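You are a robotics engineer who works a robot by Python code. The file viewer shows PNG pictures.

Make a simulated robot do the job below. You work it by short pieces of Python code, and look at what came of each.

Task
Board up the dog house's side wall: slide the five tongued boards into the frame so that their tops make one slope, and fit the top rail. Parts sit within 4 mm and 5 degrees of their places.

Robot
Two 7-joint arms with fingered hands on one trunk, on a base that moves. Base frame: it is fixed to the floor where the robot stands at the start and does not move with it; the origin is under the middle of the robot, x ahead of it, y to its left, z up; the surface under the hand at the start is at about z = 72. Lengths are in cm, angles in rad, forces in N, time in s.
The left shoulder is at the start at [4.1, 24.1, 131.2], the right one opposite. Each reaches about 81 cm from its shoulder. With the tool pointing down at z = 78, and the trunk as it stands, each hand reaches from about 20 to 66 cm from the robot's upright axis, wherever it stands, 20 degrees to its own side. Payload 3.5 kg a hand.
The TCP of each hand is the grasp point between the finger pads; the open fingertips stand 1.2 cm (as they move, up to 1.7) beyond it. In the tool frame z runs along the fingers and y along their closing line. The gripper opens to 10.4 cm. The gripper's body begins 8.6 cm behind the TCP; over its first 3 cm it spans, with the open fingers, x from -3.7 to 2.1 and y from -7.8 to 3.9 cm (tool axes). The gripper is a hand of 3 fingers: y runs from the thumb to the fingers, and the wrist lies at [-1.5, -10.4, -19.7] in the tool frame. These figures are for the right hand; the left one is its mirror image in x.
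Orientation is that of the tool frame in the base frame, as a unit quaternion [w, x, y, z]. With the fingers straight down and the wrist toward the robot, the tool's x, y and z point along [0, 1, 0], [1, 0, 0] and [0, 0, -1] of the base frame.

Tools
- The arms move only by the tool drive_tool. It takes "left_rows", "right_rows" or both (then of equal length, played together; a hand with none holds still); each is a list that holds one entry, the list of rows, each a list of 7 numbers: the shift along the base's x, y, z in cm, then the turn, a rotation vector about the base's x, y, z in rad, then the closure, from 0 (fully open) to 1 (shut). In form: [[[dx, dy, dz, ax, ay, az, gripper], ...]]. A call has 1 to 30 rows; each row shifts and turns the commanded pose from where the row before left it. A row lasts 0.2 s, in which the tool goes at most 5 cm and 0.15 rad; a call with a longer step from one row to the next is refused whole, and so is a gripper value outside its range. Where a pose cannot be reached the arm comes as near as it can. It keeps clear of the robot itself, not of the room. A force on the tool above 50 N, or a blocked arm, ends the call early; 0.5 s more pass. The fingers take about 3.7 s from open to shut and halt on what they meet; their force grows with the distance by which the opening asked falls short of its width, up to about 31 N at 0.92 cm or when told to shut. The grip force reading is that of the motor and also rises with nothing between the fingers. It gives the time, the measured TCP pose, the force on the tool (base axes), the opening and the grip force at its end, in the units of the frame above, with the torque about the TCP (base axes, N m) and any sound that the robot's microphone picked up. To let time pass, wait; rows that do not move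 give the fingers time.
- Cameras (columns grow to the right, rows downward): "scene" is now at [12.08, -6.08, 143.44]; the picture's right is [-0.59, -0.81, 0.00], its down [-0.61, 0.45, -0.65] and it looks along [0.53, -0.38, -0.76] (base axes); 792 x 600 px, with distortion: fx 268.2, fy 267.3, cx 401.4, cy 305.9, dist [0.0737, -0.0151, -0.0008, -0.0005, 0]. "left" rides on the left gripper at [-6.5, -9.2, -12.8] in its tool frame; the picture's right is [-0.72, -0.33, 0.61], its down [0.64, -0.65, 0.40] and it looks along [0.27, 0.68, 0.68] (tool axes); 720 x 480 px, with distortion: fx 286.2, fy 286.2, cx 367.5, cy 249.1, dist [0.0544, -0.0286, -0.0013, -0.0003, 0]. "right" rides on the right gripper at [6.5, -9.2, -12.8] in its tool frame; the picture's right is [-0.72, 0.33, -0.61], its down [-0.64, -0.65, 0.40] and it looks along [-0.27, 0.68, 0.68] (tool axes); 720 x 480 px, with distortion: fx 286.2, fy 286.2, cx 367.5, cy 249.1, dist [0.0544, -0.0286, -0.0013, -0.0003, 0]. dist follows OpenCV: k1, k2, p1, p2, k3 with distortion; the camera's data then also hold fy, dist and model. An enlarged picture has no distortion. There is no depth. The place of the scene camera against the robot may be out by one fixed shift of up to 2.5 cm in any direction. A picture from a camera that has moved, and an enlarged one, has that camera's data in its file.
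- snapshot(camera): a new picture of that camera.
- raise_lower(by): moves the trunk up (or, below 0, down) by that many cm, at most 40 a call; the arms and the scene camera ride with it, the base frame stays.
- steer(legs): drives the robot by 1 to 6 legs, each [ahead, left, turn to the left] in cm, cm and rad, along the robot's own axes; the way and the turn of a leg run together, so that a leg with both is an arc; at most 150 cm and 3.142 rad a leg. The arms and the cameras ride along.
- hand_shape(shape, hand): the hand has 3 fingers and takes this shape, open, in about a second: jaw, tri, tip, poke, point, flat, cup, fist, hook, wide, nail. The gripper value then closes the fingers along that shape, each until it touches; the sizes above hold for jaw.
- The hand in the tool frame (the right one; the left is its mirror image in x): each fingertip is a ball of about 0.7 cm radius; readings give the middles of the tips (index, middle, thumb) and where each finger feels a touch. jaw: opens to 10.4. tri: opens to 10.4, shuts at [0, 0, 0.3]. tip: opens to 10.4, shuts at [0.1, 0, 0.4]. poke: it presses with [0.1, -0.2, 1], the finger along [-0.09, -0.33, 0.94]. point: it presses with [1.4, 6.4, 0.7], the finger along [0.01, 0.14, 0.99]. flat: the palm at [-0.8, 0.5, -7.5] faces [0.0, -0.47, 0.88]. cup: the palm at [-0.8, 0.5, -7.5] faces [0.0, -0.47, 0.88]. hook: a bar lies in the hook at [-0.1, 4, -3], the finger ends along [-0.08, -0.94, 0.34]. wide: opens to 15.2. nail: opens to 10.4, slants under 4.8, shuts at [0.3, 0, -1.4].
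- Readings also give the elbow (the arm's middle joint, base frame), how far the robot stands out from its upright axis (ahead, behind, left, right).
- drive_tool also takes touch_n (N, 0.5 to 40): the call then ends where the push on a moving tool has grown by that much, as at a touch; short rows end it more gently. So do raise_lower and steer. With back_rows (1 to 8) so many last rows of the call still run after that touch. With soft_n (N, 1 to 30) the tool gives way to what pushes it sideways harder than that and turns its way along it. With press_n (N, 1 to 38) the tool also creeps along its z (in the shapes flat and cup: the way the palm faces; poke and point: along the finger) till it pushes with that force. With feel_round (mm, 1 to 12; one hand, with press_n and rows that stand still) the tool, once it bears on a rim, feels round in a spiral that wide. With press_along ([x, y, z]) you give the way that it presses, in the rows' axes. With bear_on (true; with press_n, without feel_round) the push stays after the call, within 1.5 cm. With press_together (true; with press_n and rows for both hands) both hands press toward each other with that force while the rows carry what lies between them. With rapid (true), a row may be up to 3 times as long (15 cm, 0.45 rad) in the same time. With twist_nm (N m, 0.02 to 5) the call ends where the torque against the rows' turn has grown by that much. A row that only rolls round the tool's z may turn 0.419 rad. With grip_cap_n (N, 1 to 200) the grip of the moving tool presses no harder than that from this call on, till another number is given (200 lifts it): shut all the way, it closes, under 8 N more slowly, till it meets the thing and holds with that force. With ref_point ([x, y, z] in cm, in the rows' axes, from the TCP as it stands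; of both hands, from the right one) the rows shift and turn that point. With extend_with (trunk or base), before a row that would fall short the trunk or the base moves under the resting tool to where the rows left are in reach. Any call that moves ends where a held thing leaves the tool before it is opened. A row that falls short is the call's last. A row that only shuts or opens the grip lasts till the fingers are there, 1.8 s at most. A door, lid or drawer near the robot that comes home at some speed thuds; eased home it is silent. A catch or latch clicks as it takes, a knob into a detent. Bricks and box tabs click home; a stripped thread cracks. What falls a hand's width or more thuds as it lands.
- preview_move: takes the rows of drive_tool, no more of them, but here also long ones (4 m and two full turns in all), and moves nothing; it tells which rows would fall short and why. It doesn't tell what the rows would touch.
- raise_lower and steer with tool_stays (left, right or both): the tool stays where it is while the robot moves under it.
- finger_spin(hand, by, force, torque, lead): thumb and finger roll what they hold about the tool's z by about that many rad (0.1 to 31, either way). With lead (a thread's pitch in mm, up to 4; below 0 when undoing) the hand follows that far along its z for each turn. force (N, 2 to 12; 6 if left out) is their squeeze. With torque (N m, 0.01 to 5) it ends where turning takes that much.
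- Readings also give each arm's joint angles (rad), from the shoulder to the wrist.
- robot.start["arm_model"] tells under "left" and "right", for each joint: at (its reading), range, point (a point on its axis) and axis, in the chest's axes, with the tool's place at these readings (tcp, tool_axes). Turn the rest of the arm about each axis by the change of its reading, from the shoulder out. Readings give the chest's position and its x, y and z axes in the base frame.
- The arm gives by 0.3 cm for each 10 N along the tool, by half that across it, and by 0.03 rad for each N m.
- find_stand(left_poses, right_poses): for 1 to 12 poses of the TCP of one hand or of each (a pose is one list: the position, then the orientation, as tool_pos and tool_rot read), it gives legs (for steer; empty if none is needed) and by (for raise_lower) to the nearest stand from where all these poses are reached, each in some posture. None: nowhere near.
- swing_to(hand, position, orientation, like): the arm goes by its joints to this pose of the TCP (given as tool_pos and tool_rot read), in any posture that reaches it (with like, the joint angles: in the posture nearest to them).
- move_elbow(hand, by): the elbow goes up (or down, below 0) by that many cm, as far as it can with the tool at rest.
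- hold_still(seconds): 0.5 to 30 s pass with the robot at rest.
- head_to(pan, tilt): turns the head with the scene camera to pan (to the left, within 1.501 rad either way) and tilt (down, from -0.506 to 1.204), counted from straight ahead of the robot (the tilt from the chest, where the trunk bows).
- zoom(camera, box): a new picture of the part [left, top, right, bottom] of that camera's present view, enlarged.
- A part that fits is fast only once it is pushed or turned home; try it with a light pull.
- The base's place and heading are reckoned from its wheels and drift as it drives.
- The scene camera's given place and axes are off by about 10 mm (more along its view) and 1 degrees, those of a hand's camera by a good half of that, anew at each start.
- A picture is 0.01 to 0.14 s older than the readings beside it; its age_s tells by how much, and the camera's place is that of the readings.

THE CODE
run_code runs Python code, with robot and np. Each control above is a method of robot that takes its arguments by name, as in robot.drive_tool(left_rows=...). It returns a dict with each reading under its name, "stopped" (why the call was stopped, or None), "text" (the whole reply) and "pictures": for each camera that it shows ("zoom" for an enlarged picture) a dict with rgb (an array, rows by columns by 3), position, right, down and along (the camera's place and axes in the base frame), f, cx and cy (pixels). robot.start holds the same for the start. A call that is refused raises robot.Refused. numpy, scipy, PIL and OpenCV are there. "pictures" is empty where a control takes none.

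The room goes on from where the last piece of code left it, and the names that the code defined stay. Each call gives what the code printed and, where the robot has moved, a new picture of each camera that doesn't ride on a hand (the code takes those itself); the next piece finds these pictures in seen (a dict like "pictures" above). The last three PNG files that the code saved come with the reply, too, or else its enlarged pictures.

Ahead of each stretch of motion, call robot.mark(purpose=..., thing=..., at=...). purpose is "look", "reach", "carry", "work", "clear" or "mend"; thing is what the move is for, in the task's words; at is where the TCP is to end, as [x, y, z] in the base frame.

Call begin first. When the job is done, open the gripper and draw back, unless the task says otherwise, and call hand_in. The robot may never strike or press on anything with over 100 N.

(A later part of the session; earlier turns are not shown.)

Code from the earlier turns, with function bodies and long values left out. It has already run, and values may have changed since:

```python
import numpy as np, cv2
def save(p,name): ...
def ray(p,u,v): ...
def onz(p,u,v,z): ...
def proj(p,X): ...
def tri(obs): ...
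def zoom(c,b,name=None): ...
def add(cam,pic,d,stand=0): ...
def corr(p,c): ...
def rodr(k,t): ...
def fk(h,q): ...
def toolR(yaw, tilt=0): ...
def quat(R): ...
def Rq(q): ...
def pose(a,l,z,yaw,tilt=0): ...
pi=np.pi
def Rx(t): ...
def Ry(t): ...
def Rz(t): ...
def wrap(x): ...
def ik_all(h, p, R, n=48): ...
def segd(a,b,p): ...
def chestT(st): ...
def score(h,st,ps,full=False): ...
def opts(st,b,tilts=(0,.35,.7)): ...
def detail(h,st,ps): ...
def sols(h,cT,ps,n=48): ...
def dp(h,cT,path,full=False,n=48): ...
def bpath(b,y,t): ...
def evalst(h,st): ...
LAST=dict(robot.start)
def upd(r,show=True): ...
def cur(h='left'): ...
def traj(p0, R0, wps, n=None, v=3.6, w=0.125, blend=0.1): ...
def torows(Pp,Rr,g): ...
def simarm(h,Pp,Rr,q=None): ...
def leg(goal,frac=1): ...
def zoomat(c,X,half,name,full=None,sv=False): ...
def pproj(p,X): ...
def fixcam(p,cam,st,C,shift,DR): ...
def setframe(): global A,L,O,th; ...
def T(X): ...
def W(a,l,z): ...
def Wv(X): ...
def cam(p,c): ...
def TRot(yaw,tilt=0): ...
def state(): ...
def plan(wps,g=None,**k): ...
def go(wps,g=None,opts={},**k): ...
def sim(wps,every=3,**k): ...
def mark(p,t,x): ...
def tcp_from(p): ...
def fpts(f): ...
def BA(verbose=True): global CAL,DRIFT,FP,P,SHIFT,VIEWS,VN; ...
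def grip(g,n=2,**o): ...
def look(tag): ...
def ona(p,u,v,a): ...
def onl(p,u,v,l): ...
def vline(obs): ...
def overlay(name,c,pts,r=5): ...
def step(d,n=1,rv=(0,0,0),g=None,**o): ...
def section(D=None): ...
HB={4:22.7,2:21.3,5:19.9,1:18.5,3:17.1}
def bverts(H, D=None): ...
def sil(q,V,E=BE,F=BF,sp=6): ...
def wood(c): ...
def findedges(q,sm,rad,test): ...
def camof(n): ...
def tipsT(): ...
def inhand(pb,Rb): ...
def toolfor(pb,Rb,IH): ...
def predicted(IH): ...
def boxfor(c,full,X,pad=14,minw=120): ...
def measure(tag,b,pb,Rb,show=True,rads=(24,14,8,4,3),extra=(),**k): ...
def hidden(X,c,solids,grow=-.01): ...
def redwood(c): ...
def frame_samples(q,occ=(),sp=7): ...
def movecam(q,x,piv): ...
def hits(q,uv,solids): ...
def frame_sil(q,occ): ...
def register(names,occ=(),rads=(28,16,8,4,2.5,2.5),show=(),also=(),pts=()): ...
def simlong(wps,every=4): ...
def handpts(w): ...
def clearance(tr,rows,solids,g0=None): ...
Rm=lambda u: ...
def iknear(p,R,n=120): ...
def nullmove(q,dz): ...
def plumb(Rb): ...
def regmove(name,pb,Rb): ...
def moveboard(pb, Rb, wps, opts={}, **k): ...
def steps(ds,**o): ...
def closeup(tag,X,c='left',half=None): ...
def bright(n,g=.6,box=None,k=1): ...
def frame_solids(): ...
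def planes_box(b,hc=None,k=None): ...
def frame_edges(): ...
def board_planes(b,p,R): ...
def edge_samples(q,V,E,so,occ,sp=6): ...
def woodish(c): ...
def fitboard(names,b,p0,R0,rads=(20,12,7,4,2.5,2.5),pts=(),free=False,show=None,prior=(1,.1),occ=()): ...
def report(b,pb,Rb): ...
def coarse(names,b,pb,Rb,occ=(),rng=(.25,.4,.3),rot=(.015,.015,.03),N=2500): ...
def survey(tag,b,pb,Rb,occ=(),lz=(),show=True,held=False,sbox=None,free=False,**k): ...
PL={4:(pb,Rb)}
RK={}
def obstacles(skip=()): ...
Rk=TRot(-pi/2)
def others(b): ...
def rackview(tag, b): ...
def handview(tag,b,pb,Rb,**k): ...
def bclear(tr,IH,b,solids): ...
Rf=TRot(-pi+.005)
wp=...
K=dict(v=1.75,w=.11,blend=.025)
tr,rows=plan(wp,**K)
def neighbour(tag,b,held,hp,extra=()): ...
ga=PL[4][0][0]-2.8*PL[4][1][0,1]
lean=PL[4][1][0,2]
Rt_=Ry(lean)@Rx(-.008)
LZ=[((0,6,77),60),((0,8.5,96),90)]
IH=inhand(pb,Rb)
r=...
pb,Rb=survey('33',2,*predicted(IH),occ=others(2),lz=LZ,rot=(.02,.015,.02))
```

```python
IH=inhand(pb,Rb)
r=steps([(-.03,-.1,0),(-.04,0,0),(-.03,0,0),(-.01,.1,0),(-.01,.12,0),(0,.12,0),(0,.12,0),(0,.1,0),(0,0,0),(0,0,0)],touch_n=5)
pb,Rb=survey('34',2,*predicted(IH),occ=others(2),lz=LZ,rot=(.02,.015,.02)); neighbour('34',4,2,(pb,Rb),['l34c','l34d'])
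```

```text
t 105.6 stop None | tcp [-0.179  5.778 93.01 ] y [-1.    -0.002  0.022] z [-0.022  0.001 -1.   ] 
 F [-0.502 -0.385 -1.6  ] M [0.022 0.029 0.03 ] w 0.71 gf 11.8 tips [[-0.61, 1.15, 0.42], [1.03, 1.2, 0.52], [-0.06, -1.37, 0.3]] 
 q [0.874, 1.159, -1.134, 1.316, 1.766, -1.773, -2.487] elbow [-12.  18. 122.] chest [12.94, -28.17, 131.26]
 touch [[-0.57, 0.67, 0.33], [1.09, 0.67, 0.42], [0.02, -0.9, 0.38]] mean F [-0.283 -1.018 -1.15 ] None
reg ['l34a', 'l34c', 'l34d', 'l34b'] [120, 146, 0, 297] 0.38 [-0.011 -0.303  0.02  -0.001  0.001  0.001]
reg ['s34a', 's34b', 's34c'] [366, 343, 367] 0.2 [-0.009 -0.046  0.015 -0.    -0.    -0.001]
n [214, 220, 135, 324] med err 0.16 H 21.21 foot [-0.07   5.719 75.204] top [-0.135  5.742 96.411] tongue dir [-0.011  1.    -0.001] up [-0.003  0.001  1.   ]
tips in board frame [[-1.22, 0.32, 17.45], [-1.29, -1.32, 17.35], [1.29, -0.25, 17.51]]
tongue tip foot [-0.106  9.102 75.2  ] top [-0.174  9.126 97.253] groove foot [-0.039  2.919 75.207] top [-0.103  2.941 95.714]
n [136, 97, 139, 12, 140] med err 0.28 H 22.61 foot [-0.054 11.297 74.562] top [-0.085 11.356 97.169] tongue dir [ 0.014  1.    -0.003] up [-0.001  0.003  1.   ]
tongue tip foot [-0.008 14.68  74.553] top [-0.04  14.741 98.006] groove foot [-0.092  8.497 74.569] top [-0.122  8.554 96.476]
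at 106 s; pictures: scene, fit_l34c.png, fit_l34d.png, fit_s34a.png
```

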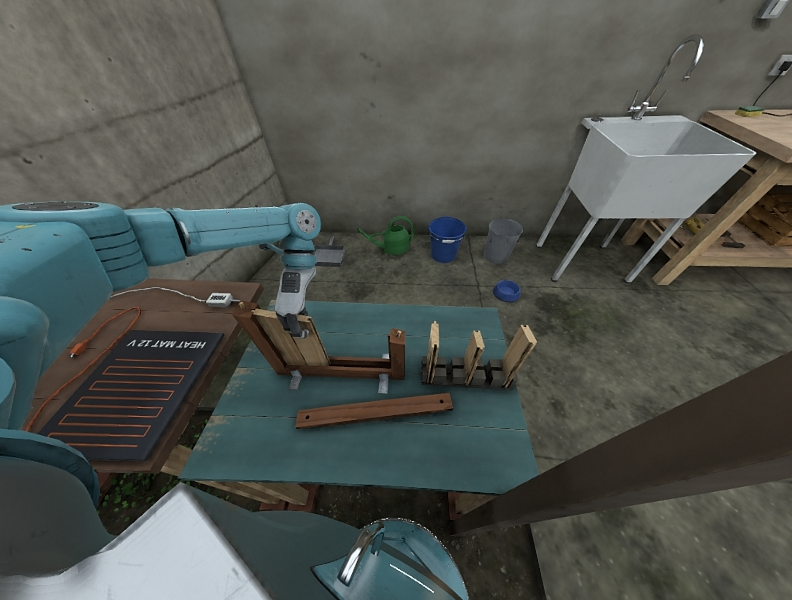

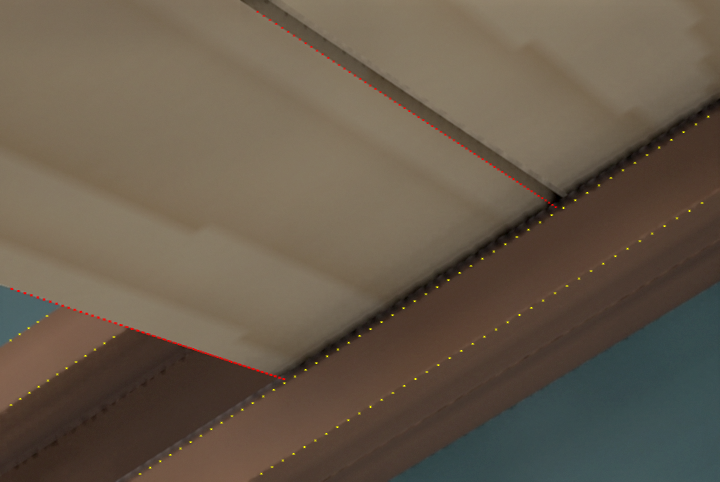

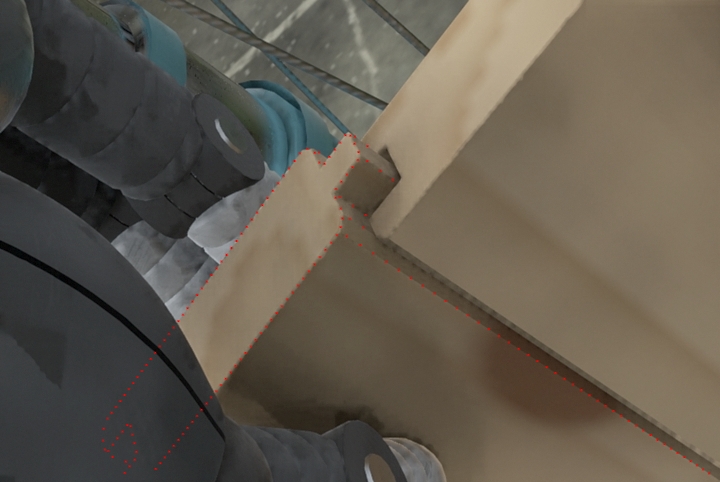

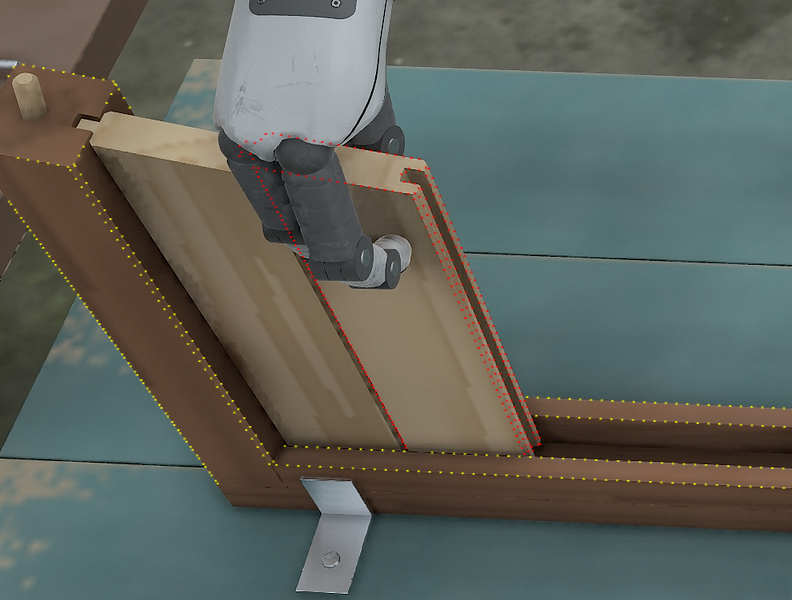

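```python
IH=inhand(pb,Rb)
r=steps([(.04,0,-.15),(.04,0,-.2),(.02,0,-.2),(0,.05,-.13),(0,.08,-.04),(0,.1,0),(0,0,0),(0,0,0)],touch_n=6)
pb,Rb=survey('35',2,*predicted(IH),occ=others(2),lz=LZ,rot=(.01,.01,.02))
del RK[2]; PL[2]=(pb,Rb)
t=T(cur()[0]); R_0=cur()[1]
simlong([(t+[0,-3,6.5],R_0),((0,-20,99),TRot(-2.2)),((.1,-44.3,96),Rk),((.1,-44.3,89.6),Rk),((.1,-44.3,95),Rk),((-8.5,-42,95),Rk),((-8.5,-18,95),TRot(-2.1)),((0,-1,94),TRot(-pi)),((0,0,91),TRot(-pi))],every=5)
```

```text
t 107.4 stop None | tcp [-0.025  5.852 92.17 ] y [-1.     0.     0.023] z [-0.023 -0.001 -1.   ] 
 F [-1.7   -3.655  1.7  ] M [-0.019 -0.007 -0.02 ] w 0.71 gf 11.7 tips [[-0.61, 1.15, 0.42], [1.03, 1.2, 0.52], [-0.04, -1.39, 0.29]] 
 q [0.867, 1.143, -1.136, 1.281, 1.758, -1.768, -2.51] elbow [-11.  18. 122.] chest [12.89, -28.21, 131.26]
 touch [[-0.65, 0.67, 0.35], [1.08, 0.59, 0.37], [-0.08, -0.96, 0.44]] mean F [-0.965 -4.068  2.1  ] None
reg ['l35a', 'l35c', 'l35d', 'l35b'] [114, 141, 0, 313] 0.41 [ 0.009 -0.311  0.077 -0.    -0.     0.002]
reg ['s35a', 's35b', 's35c'] [379, 358, 394] 0.21 [-0.017 -0.048  0.018 -0.    -0.    -0.001]
n [222, 258, 145, 285] med err 0.19 H 21.21 foot [-0.005  5.748 74.543] top [ 0.064  5.78  95.75 ] tongue dir [-0.004  1.    -0.001] up [0.003 0.001 1.   ]
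tips in board frame [[-1.21, 0.36, 17.3], [-1.26, -1.28, 17.2], [1.33, -0.22, 17.38]]
tongue tip foot [-0.019  9.131 74.538] top [ 0.053  9.164 96.591] groove foot [ 0.006  2.948 74.547] top [ 0.073  2.979 95.054]
[-0.   5.9 92.2] [ 0.87  1.14 -1.14  1.28  1.76 -1.77 -2.51] [-11.  18. 122.] 0.0
[-0.  -3.8 98.8] [ 0.98  1.08 -1.06  1.41  1.89 -1.76 -2.02] [-10.  16. 122.] 0.0
[  0.  -20.4  98.9] [ 1.01  0.87 -1.05  1.49  1.79 -1.3  -1.2 ] [ -8.  10. 120.] 0.0
[  0.1 -37.9  96.8] [ 1.11  0.45 -1.17  1.23  1.43 -1.   -0.6 ] [ -8.  -2. 118.] 0.0
[ -0.  -44.3  94.2] [ 1.13  0.23 -1.21  0.98  1.31 -0.88 -0.44] [-10.  -9. 118.] 0.0
[ -8.5 -33.9  95. ] [ 1.02  0.64 -1.28  1.69  1.24 -0.91 -0.26] [ -8.   4. 117.] 0.0
[ -8.  -16.9  94.9] [ 0.91  1.08 -1.22  1.85  1.75 -1.01 -1.08] [-11.  16. 121.] 0.0
[-2.4 -5.8 94.3] [ 0.98  1.07 -1.22  1.47  1.89 -1.57 -1.99] [-10.  16. 122.] 0.0
[ 0.  0. 91.] [ 0.98  1.03 -1.27  1.27  1.78 -1.69 -2.41] [-10.  15. 121.] 0.0
every row is in reach
at 107 s; pictures: scene, fit_l35c.png, fit_l35d.png, fit_s35a.png
```

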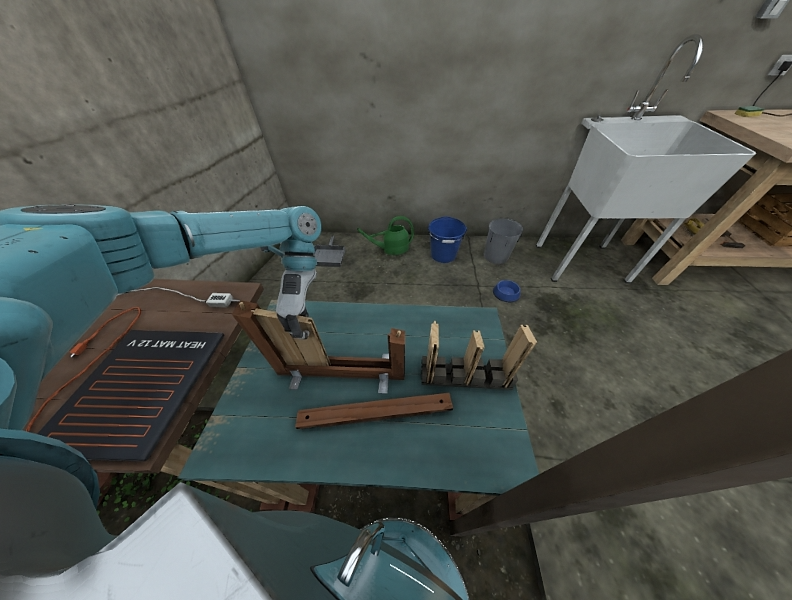

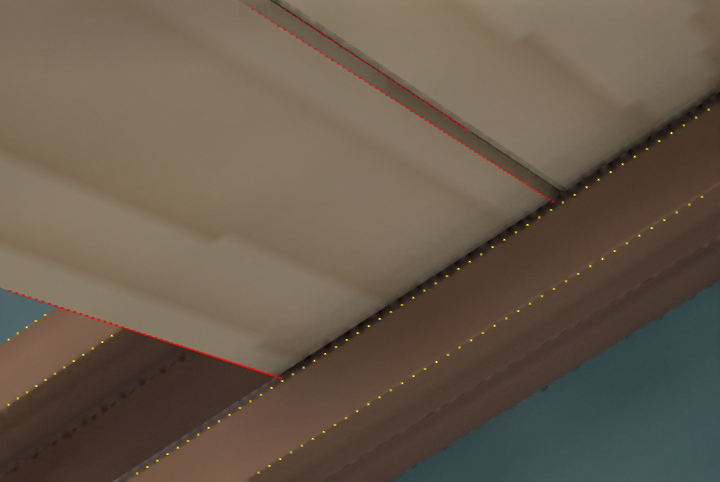

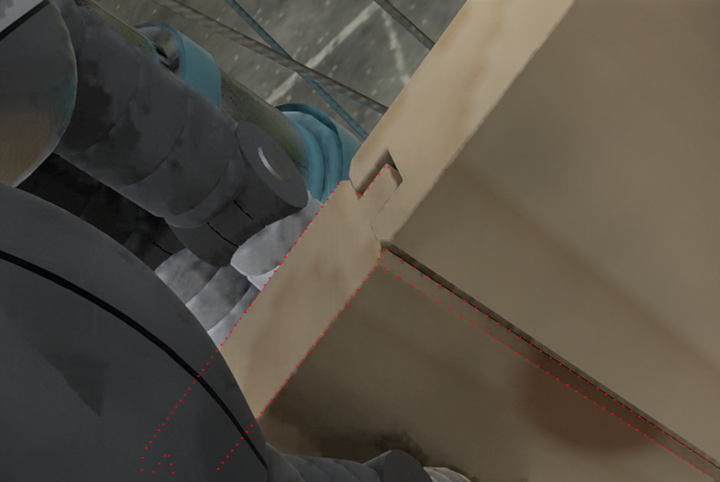

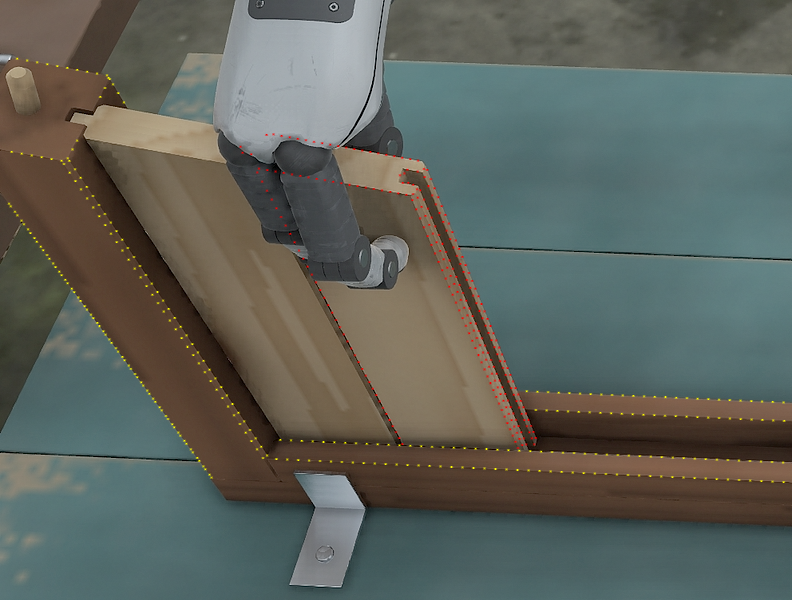

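```python
mark('clear','second board',t+[0,-3,6.5])
r=grip(.64,1); t=T(cur()[0])
mark('reach','third board',(.1,-44.3,89.5))
wp=[(t+[0,-.8,2.5],R_0),(t+[0,-4,6],R_0),((0,-22,99),TRot(-2.25)),((.1,-41,98.3),TRot(-1.62)),((.1,-44.3,96),Rk)]
print(clearance(*plan(wp,blend=.04),obstacles()))
r=go(wp,blend=.04)
pb,Rb=rackview('36',5)
```

```text
t 109.8 stop None | tcp [-0.034  5.817 92.19 ] y [-1.    -0.004  0.02 ] z [-0.02   0.002 -1.   ] 
 F [-0.381  0.186 -0.3  ] M [ 0.031  0.032 -0.01 ] w 3.77 gf 0.1 tips [[-0.62, 2.59, 0.4], [1.06, 2.7, 0.44], [-0.02, -2.68, 0.23]] 
 q [0.867, 1.143, -1.136, 1.286, 1.758, -1.768, -2.505] elbow [-11.  18. 122.] chest [12.93, -28.16, 131.26]
[0.9 0.9 0.9 2.7 6.2 8.5 6.7 5.8 5.4 5.6 5.8 5.5 5.3 6.3 6.5 4.5 2.9 2.  1.9]
t 113.9 stop None | tcp [ -0.035 -44.181  95.92 ] y [ 0.001 -1.     0.   ] z [ 0.  0. -1.] 
 F [0.189 0.065 0.4  ] M [-0.009 -0.003 -0.01 ] w 3.78 gf 0.1 tips [[-0.62, 2.59, 0.4], [1.06, 2.7, 0.44], [-0.02, -2.68, 0.23]] 
 q [1.14, 0.253, -1.171, 1.037, 1.271, -0.934, -0.403] elbow [ -9.  -8. 118.] chest [12.94, -28.16, 131.24]
n [342] med err 0.12 H 19.81 foot [  0.276 -44.179  73.506] top [  0.271 -44.14   93.314] tongue dir [-1.  0. -0.] up [-0.     0.002  1.   ]
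nominal top [  0.255 -44.139  93.467] tips [[-0.65, -46.77, 95.52], [1.03, -46.88, 95.48], [-0.06, -41.5, 95.69]]
at 114 s; pictures: scene, fit_l36a.png
```

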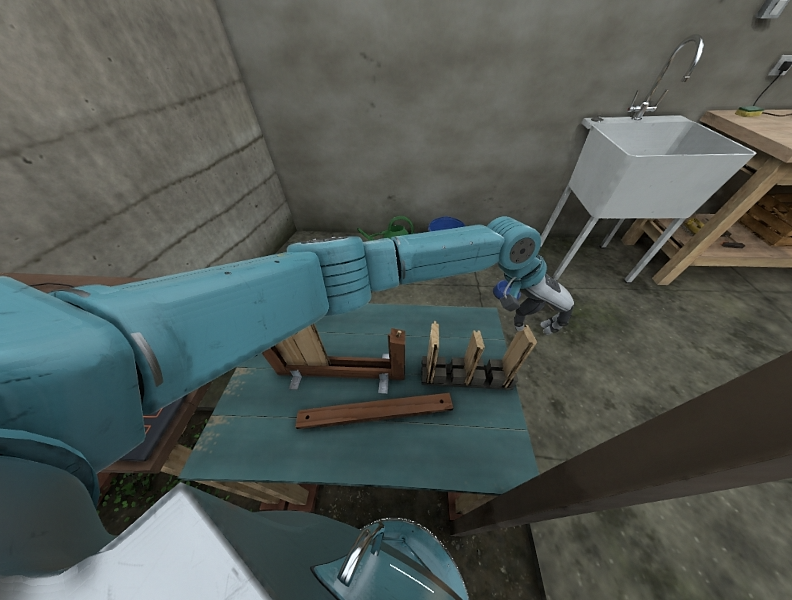

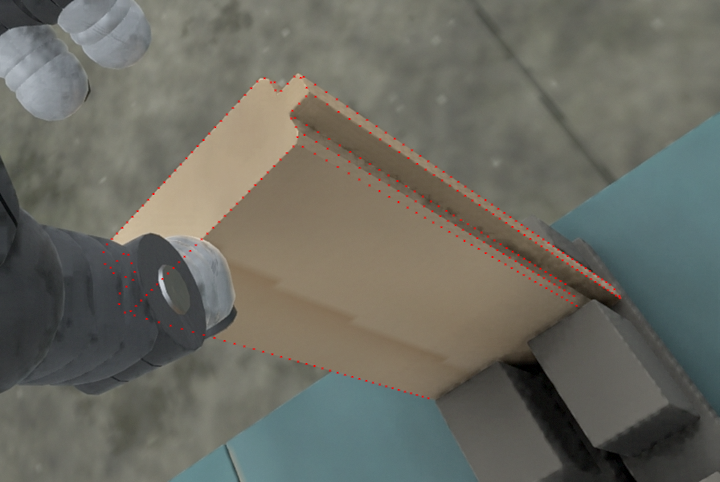

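```python
t=T(cur()[0])
r=go([(t+[0,0,-6.6],cur()[1])],v=1.6)
r=grip(1,2,grip_cap_n=12); print(r.get('left_touch'),r.get('left_mean force'))
assert len(r['left_touch'])==3 and LAST['left_grasp_force']>9
IH=inhand(pb,Rb)
mark('carry','third board',(-.1,.5,90.5))
r=steps([(0,0,z) for z in(.15,.35,.6,.8,.9,.9,.8,.5,.3)])
pb,Rb=handview('37',5,*predicted(IH))
```

```text
t 115.7 stop None | tcp [  0.143 -43.898  89.34 ] y [ 0.001 -1.     0.   ] z [ 0.  0. -1.] 
 F [-0.603  0.215 -0.5  ] M [ 0.019 -0.025  0.   ] w 3.78 gf 0.1 tips [[-0.62, 2.59, 0.4], [1.06, 2.7, 0.44], [-0.02, -2.68, 0.23]] 
 q [1.054, 0.166, -1.152, 0.822, 1.299, -0.824, -0.588] elbow [-12. -10. 116.] chest [12.94, -28.16, 131.24]
t 117.7 stop None | tcp [  0.124 -43.936  89.39 ] y [-0.001 -1.    -0.   ] z [ 0.002  0.    -1.   ] 
 F [-0.571  0.12   0.2  ] M [-0.064  0.031  0.   ] w 1.25 gf 11.9 tips [[-0.53, 1.12, 0.38], [1.1, 1.28, 0.31], [-0.01, -1.45, 0.2]] 
 q [1.054, 0.168, -1.152, 0.826, 1.299, -0.824, -0.588] elbow [-12. -10. 116.] chest [12.93, -28.17, 131.24]
[[-0.62, 0.58, 0.43], [1.15, 0.62, 0.41], [-0.14, -1.01, 0.22]] [0.02, 0.04, -0.01]
t 119.8 stop None | tcp [  0.199 -44.153  94.61 ] y [-0.001 -1.    -0.   ] z [ 0.002  0.    -1.   ] 
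 F [-0.473 -0.163 -1.4  ] M [-0.013  0.006 -0.01 ] w 1.25 gf 11.6 tips [[-0.49, 1.07, 0.51], [1.2, 1.11, 0.32], [-0.01, -1.45, 0.2]] 
 q [1.129, 0.241, -1.185, 0.995, 1.288, -0.904, -0.436] elbow [-10.  -8. 118.] chest [12.94, -28.17, 131.23]
 touch [[-0.47, 0.65, 0.43], [1.12, 0.6, 0.48], [0.02, -1.03, 0.3]] mean F None None
n [408] med err 0.14 H 19.81 foot [  0.417 -44.133  78.725] top [  0.273 -43.657  98.526] tongue dir [-1.     0.004 -0.007] up [-0.007  0.024  1.   ]
tips in board frame [[-1.46, 0.59, 15.35], [-1.5, -1.1, 15.53], [1.05, 0.12, 15.72]]
at 120 s; pictures: scene, fit_l37a.png
```

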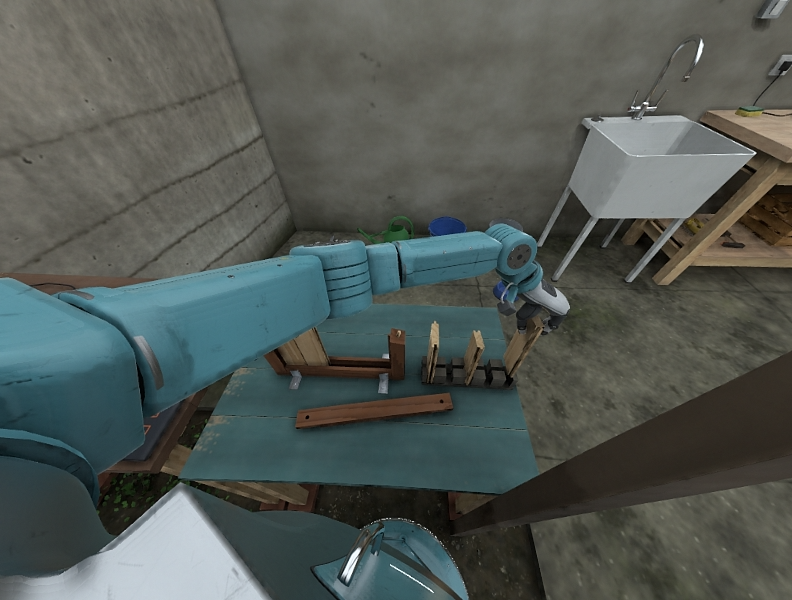

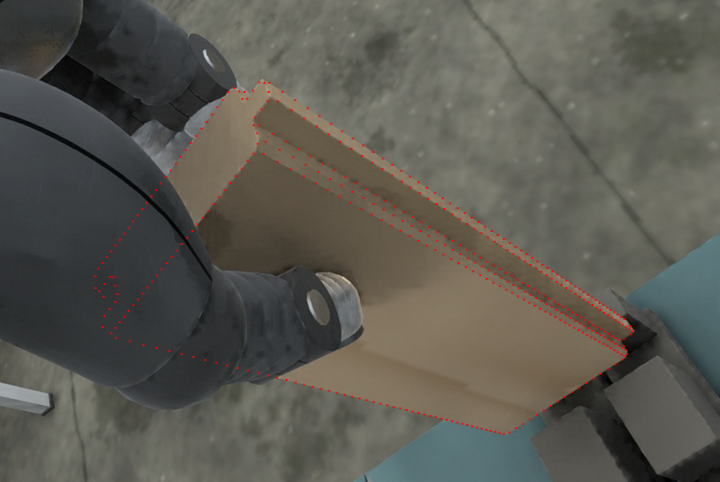

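```python
IH=inhand(pb,Rb)
wp=[((-5.5,-41.5,94.8),Rk),((-8.6,-37.5,94.8),Rk),((-9,-27,94.8),TRot(-1.8)),((-8,-17,94.6),TRot(-2.3)),((-4.5,-9,94.3),TRot(-2.8)),((-1,-4,94),TRot(-3.07)),((-.15,-1.2,93.7),Rf)]
K=dict(v=1.75,w=.11,blend=.025); tr,rows=plan(wp,**K); cl=bclear(tr,IH,5,obstacles([5])); print(len(rows[0]),cl); assert cl.min()>.4
r=go(wp,**K); print(r.get('left_touch'))
pb,Rb=handview('38',5,*predicted(IH))
pb,Rb=survey('38',5,pb,Rb,occ=others(5),held=True); neighbour('38',2,5,(pb,Rb))
```

```text
31 [1.4 1.4 1.4 1.5 1.6 1.6 1.6 1.9 2.4 2.5 2.6 2.7 2.7 2.8 2.8 2.6 2.4 2.4 2.3 2.5 2.9 2.4 1.9 1.4 1.7 1.7 1.6 1.5 1.4 1.2 1.1 0.9]
Traceback (most recent call last):
  File "code73", line 4, in <module>
    r=go(wp,**K); print(r.get('left_touch'))
  File "code21", line 11, in go
    tr,rows=plan(wps,g,**k); t=robot.preview_move(left_rows=rows)['text']
                               ~~~~~~~~~~~~~~~~~~^^^^^^^^^^^^^^^^
Refused: the rows must be a list of 1 to 30 entries
at 120 s; pictures: none, as the robot has not moved
```

```python
K['n']=30
r=go(wp,**K); print(r.get('left_touch'))
pb,Rb=handview('38',5,*predicted(IH))
pb,Rb=survey('38',5,pb,Rb,occ=others(5),held=True); neighbour('38',2,5,(pb,Rb))
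```

```text
t 126.2 stop None | tcp [-0.346 -1.061 93.87 ] y [-1.    -0.001  0.007] z [-0.007 -0.003 -1.   ] 
 F [-0.072  0.821  0.   ] M [ 0.013 -0.006  0.   ] w 1.24 gf 12.6 tips [[-0.49, 1.07, 0.51], [1.2, 1.11, 0.32], [-0.01, -1.45, 0.2]] 
 q [0.993, 1.052, -1.215, 1.353, 1.792, -1.754, -2.327] elbow [-10.  16. 122.] chest [12.94, -28.16, 131.29]
[[-0.52, 0.6, 0.32], [1.17, 0.61, 0.34], [-0.03, -1.0, 0.27]]
n [440] med err 0.13 H 19.81 foot [-0.474 -1.298 78.068] top [ 0.082 -1.183 97.867] tongue dir [ 0.003  1.    -0.006] up [0.028 0.006 1.   ]
tips in board frame [[-1.38, 0.63, 15.27], [-1.41, -1.06, 15.45], [1.14, 0.16, 15.63]]
reg ['l38a', 'l38b'] [128, 235] 0.36 [-0.049 -0.304  0.059 -0.002  0.001  0.004]
reg ['s38a', 's38b', 's38c'] [326, 306, 338] 0.23 [ 0.001 -0.043  0.018 -0.    -0.    -0.001]
n [422, 286] med err 0.22 H 19.81 foot [-0.522 -1.713 78.114] top [ 0.032 -1.56  97.913] tongue dir [-0.005  1.    -0.008] up [0.028 0.008 1.   ]
tips in board frame [[-1.35, 0.65, 15.3], [-1.4, -1.04, 15.49], [1.16, 0.17, 15.66]]
tongue tip foot [-0.539  1.67  78.088] top [ 0.039  1.829 98.732] groove foot [-0.509 -4.513 78.135] top [ 0.026 -4.366 97.234]
n [138, 109, 330] med err 0.32 H 21.21 foot [ 0.077  5.779 74.569] top [ 0.047  5.796 95.776] tongue dir [-0.006  1.    -0.001] up [-0.001  0.001  1.   ]
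tongue tip foot [ 0.057  9.162 74.566] top [ 0.027  9.18  96.619] groove foot [ 0.093  2.979 74.571] top [ 0.065  2.996 95.078]
at 126 s; pictures: scene, fit_l38a.png, fit_s38a.png
```

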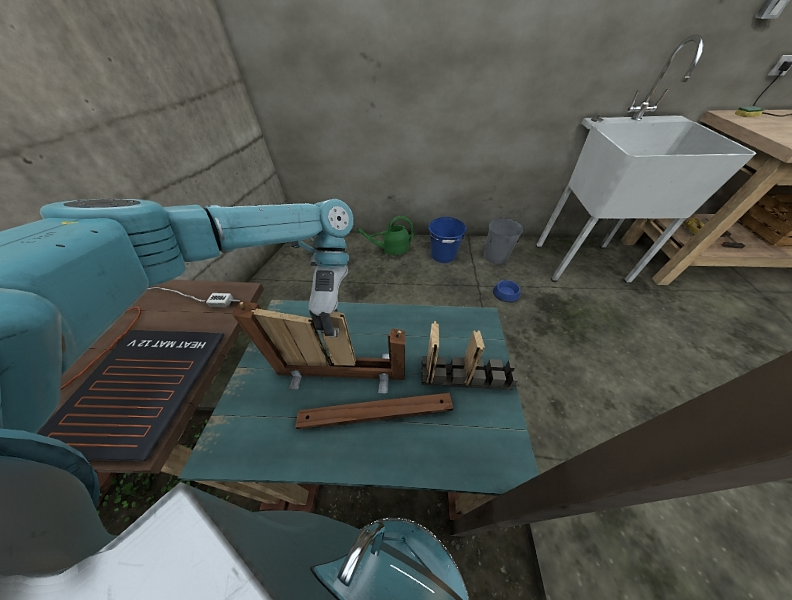

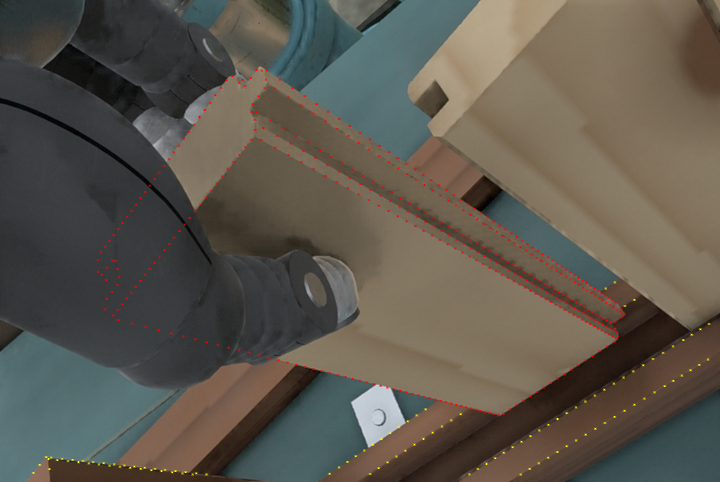

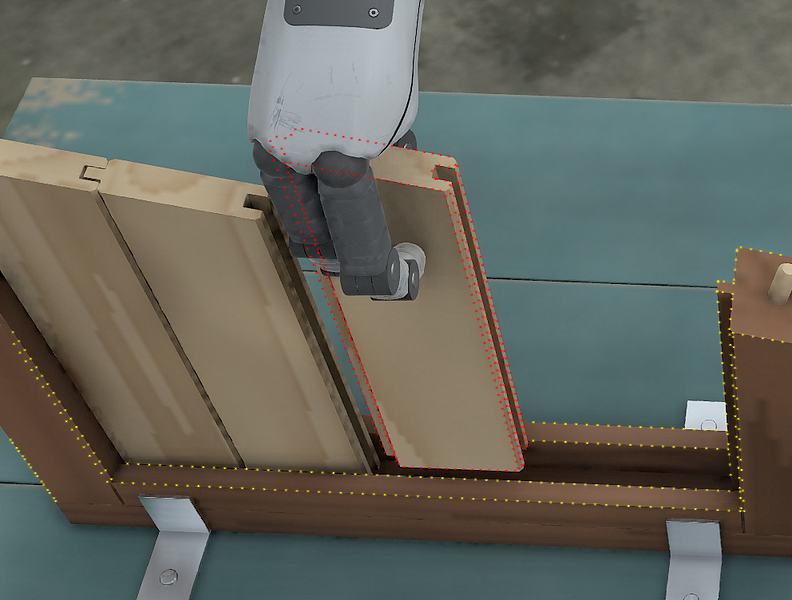

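```python
Rt_=Ry(-.001)@Rx(-.006)
r,IH=moveboard(pb,Rb,[((.04,-1.1,77.5),Rt_),((.07,-.85,75.15),Rt_)],v=.5,w=.012,blend=.03,opts=dict(touch_n=3))
LZ=[((0,.5,77),60),((0,3,94.6),90)]
pb,Rb=survey('39',5,*predicted(IH),occ=others(5),lz=LZ,rot=(.02,.02,.02)); neighbour('39',2,5,(pb,Rb),['l39c','l39d'])
```

```text
t 128.7 stop None | tcp [-0.212 -0.285 90.93 ] y [-1.    -0.004 -0.026] z [ 0.026  0.001 -1.   ] 
 F [ 0.28   0.414 -1.1  ] M [-0.016  0.047  0.04 ] w 1.3 gf 12.1 tips [[-0.64, 1.04, 0.36], [1.2, 1.11, 0.32], [0.19, -1.47, 0.19]] 
 q [0.97, 1.045, -1.274, 1.319, 1.77, -1.663, -2.375] elbow [-10.  15. 121.] chest [12.93, -28.15, 131.31]
reg ['l39a', 'l39c', 'l39d', 'l39b'] [151, 60, 0, 244] 0.4 [-0.088 -0.293  0.224  0.     0.001  0.005]
reg ['s39a', 's39b', 's39c'] [330, 301, 335] 0.25 [-0.008 -0.048  0.026 -0.    -0.    -0.001]
n [408, 485, 285, 252] med err 0.3 H 19.81 foot [-0.027 -0.983 75.145] top [ 0.026 -0.827 94.952] tongue dir [ 0.017  1.    -0.008] up [0.003 0.008 1.   ]
tips in board frame [[-1.35, 0.85, 15.64], [-1.37, -0.99, 15.66], [1.17, 0.08, 15.87]]
tongue tip foot [ 0.03   2.399 75.118] top [ 0.086  2.562 95.771] groove foot [-0.075 -3.783 75.168] top [-0.024 -3.632 94.274]
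n [149, 123, 224, 87, 200] med err 0.27 H 21.21 foot [ 0.243  5.893 74.602] top [ 0.037  5.819 95.809] tongue dir [-0.007  1.     0.003] up [-0.01  -0.003  1.   ]
tongue tip foot [ 0.22   9.276 74.614] top [ 0.006  9.199 96.666] groove foot [ 0.262  3.093 74.593] top [ 0.063  3.022 95.099]
at 129 s; pictures: scene, fit_l39c.png, fit_l39d.png, fit_s39a.png
```

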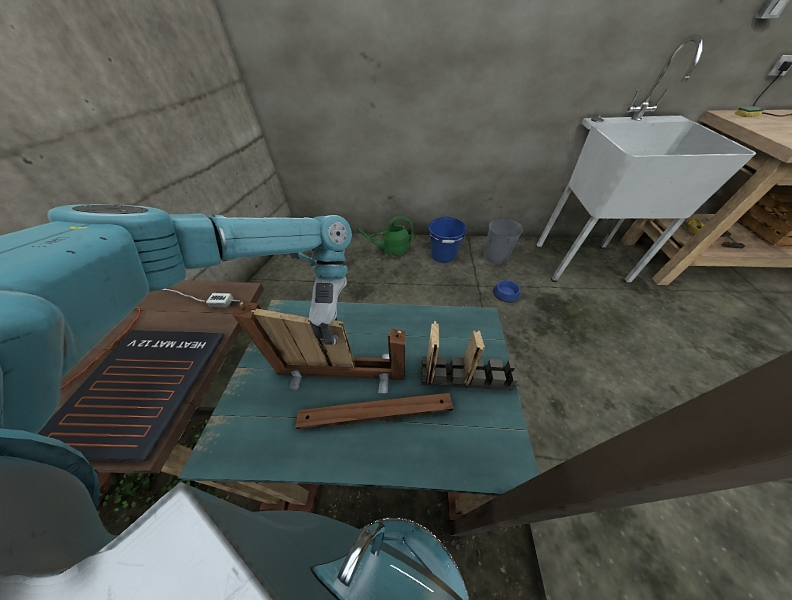

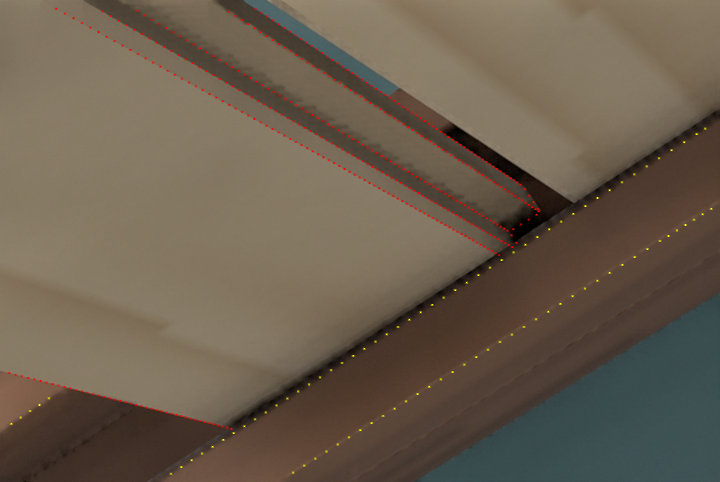

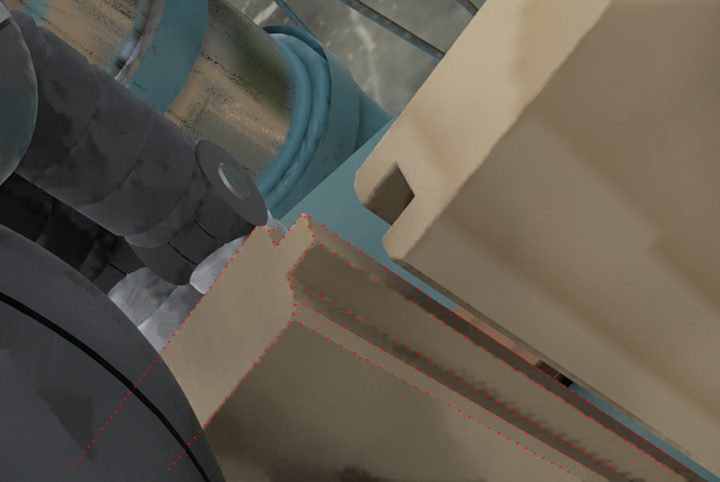

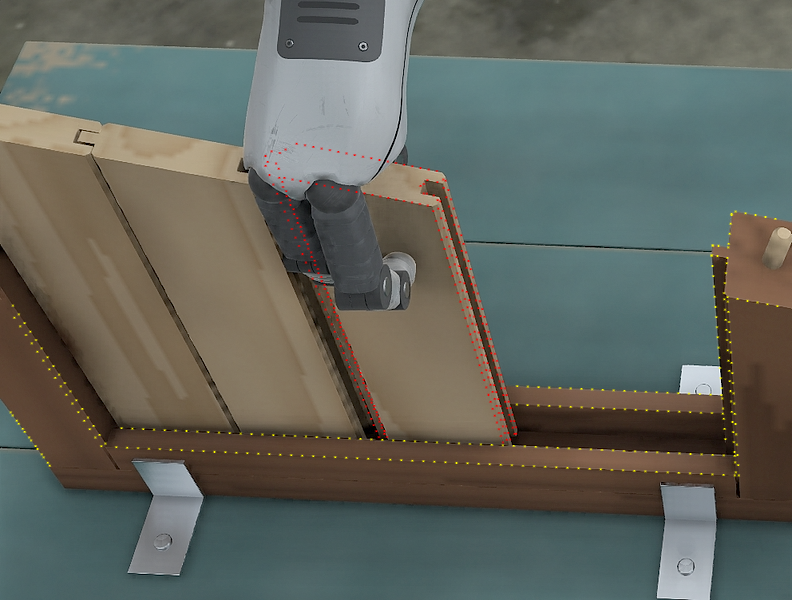

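```python
PL[2]=(np.array([.02,5.755,74.56]),Ry(.0015)@Rx(-.001))
IH=inhand(pb,Rb)
r=steps([(0,.1,0),(0,.17,0),(0,.17,0),(0,.15,0),(0,.15,0),(0,.14,0),(0,.1,0),(0,0,0),(0,0,0)],touch_n=4)
pb,Rb=survey('40',5,*predicted(IH),occ=others(5),lz=LZ,rot=(.02,.015,.02))
```

```text
t 130.6 stop stopped in row 7 (left hand): the force on the tool changed by as much as was asked; the commanded pose now lies on the row's line, as far along as the tool got | tcp [-0.17   0.174 90.64 ] y [-1.    -0.004 -0.026] z [ 0.026 -0.001 -1.   ] 
 F [ 0.548 -0.974 -1.   ] M [ 0.003 -0.009  0.02 ] w 1.22 gf 11.6 tips [[-0.64, 1.04, 0.36], [1.2, 1.08, 0.48], [0.12, -1.64, 0.18]] 
 q [0.963, 1.056, -1.271, 1.318, 1.77, -1.662, -2.388] elbow [-10.  16. 121.] chest [12.92, -28.18, 131.31]
 touch [[-0.62, 0.63, 0.49], [1.2, 0.56, 0.42], [0.12, -0.96, 0.18]] mean F None None
reg ['l40a', 'l40c', 'l40d', 'l40b'] [150, 88, 0, 246] 0.41 [ 0.042 -0.315  0.134  0.001  0.001  0.002]
reg ['s40a', 's40b', 's40c'] [339, 309, 336] 0.25 [-0.01  -0.051  0.022 -0.    -0.    -0.001]
n [284, 289, 221, 227] med err 0.24 H 19.81 foot [-0.064 -0.399 75.035] top [ 0.064 -0.395 94.842] tongue dir [ 0.014  1.    -0.   ] up [0.006 0.    1.   ]
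tips in board frame [[-1.21, 0.87, 15.35], [-1.2, -0.97, 15.22], [1.48, 0.16, 15.61]]
tongue tip foot [-0.017  2.983 75.034] top [ 0.117  2.987 95.687] groove foot [-0.104 -3.199 75.036] top [ 0.02  -3.195 94.143]
at 131 s; pictures: scene, fit_l40c.png, fit_l40d.png, fit_s40a.png
```

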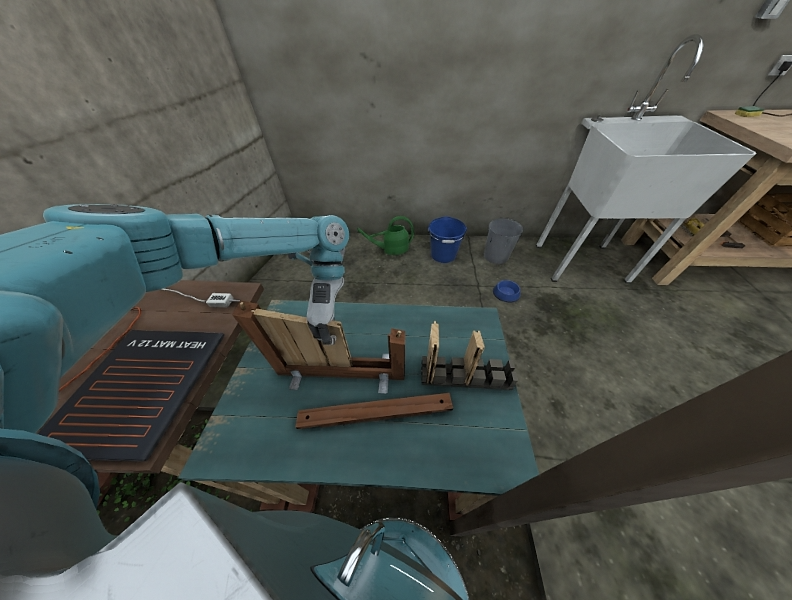

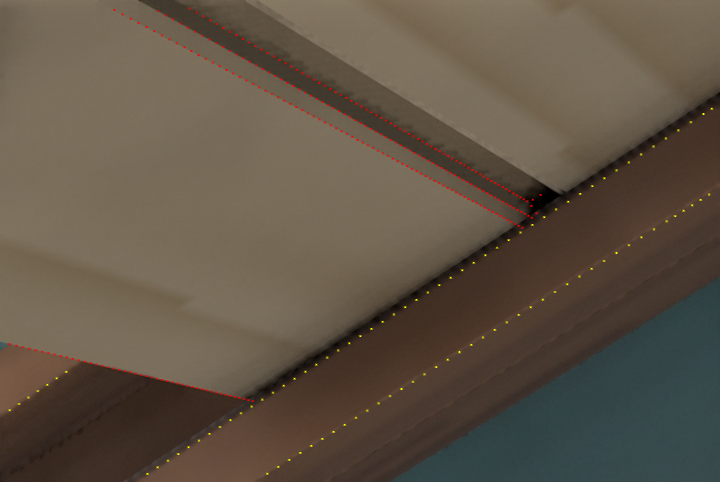

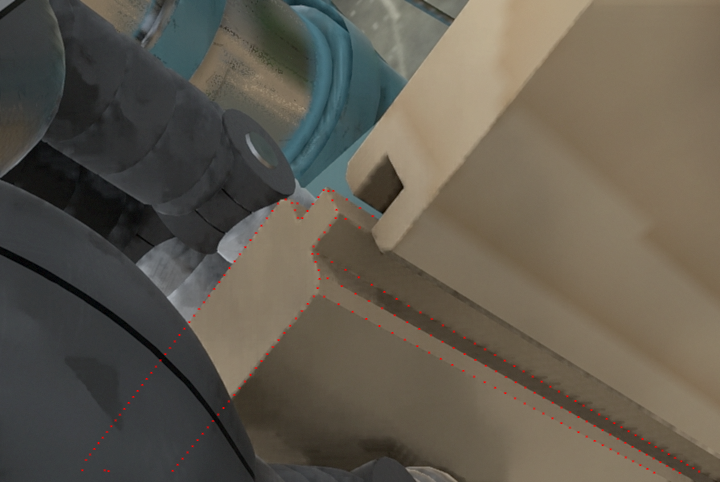

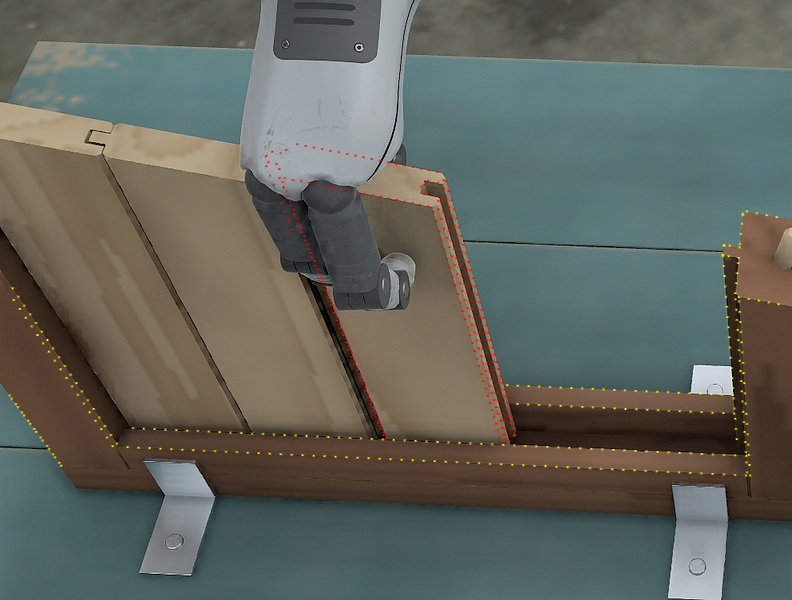

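```python
IH=inhand(pb,Rb)
r=steps([(-.03,-.06,0,0,-.002,0),(-.03,0,0,0,-.002,0),(-.01,.1,0),(-.01,.12,0),(0,.12,0),(0,.12,0),(0,.08,0),(0,0,0),(0,0,0)],touch_n=5)
pb,Rb=survey('41',5,*predicted(IH),occ=others(5),lz=LZ,rot=(.02,.015,.02))
```

```text
t 132.5 stop None | tcp [-0.153  0.677 90.89 ] y [-0.999 -0.004 -0.032] z [ 0.032 -0.    -0.999] 
 F [ 0.381 -0.186 -1.1  ] M [-0.003  0.009  0.03 ] w 1.22 gf 12.0 tips [[-0.64, 1.04, 0.36], [1.2, 1.08, 0.48], [0.1, -1.61, 0.3]] 
 q [0.958, 1.075, -1.267, 1.335, 1.766, -1.656, -2.389] elbow [-10.  16. 121.] chest [12.93, -28.16, 131.31]
 touch [[-0.59, 0.59, 0.43], [1.27, 0.52, 0.34], [0.12, -1.01, 0.23]] mean F [ 0.2   -0.333 -0.48 ] None
reg ['l41a', 'l41c', 'l41d', 'l41b'] [100, 106, 0, 247] 0.4 [-0.06  -0.337  0.069  0.     0.001  0.003]
reg ['s41a', 's41b', 's41c'] [345, 313, 341] 0.24 [-0.013 -0.046  0.02  -0.    -0.    -0.001]
n [158, 159, 126, 223] med err 0.18 H 19.81 foot [-0.065  0.15  75.134] top [ 0.067  0.186 94.941] tongue dir [ 0.009  1.    -0.002] up [0.007 0.002 1.   ]
tips in board frame [[-1.28, 0.76, 15.44], [-1.29, -1.08, 15.31], [1.37, 0.06, 15.59]]
tongue tip foot [-0.035  3.533 75.128] top [ 0.104  3.57  95.78 ] groove foot [-0.091 -2.65  75.139] top [ 0.037 -2.615 94.246]
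at 133 s; pictures: scene, fit_l41c.png, fit_l41d.png, fit_s41a.png
```

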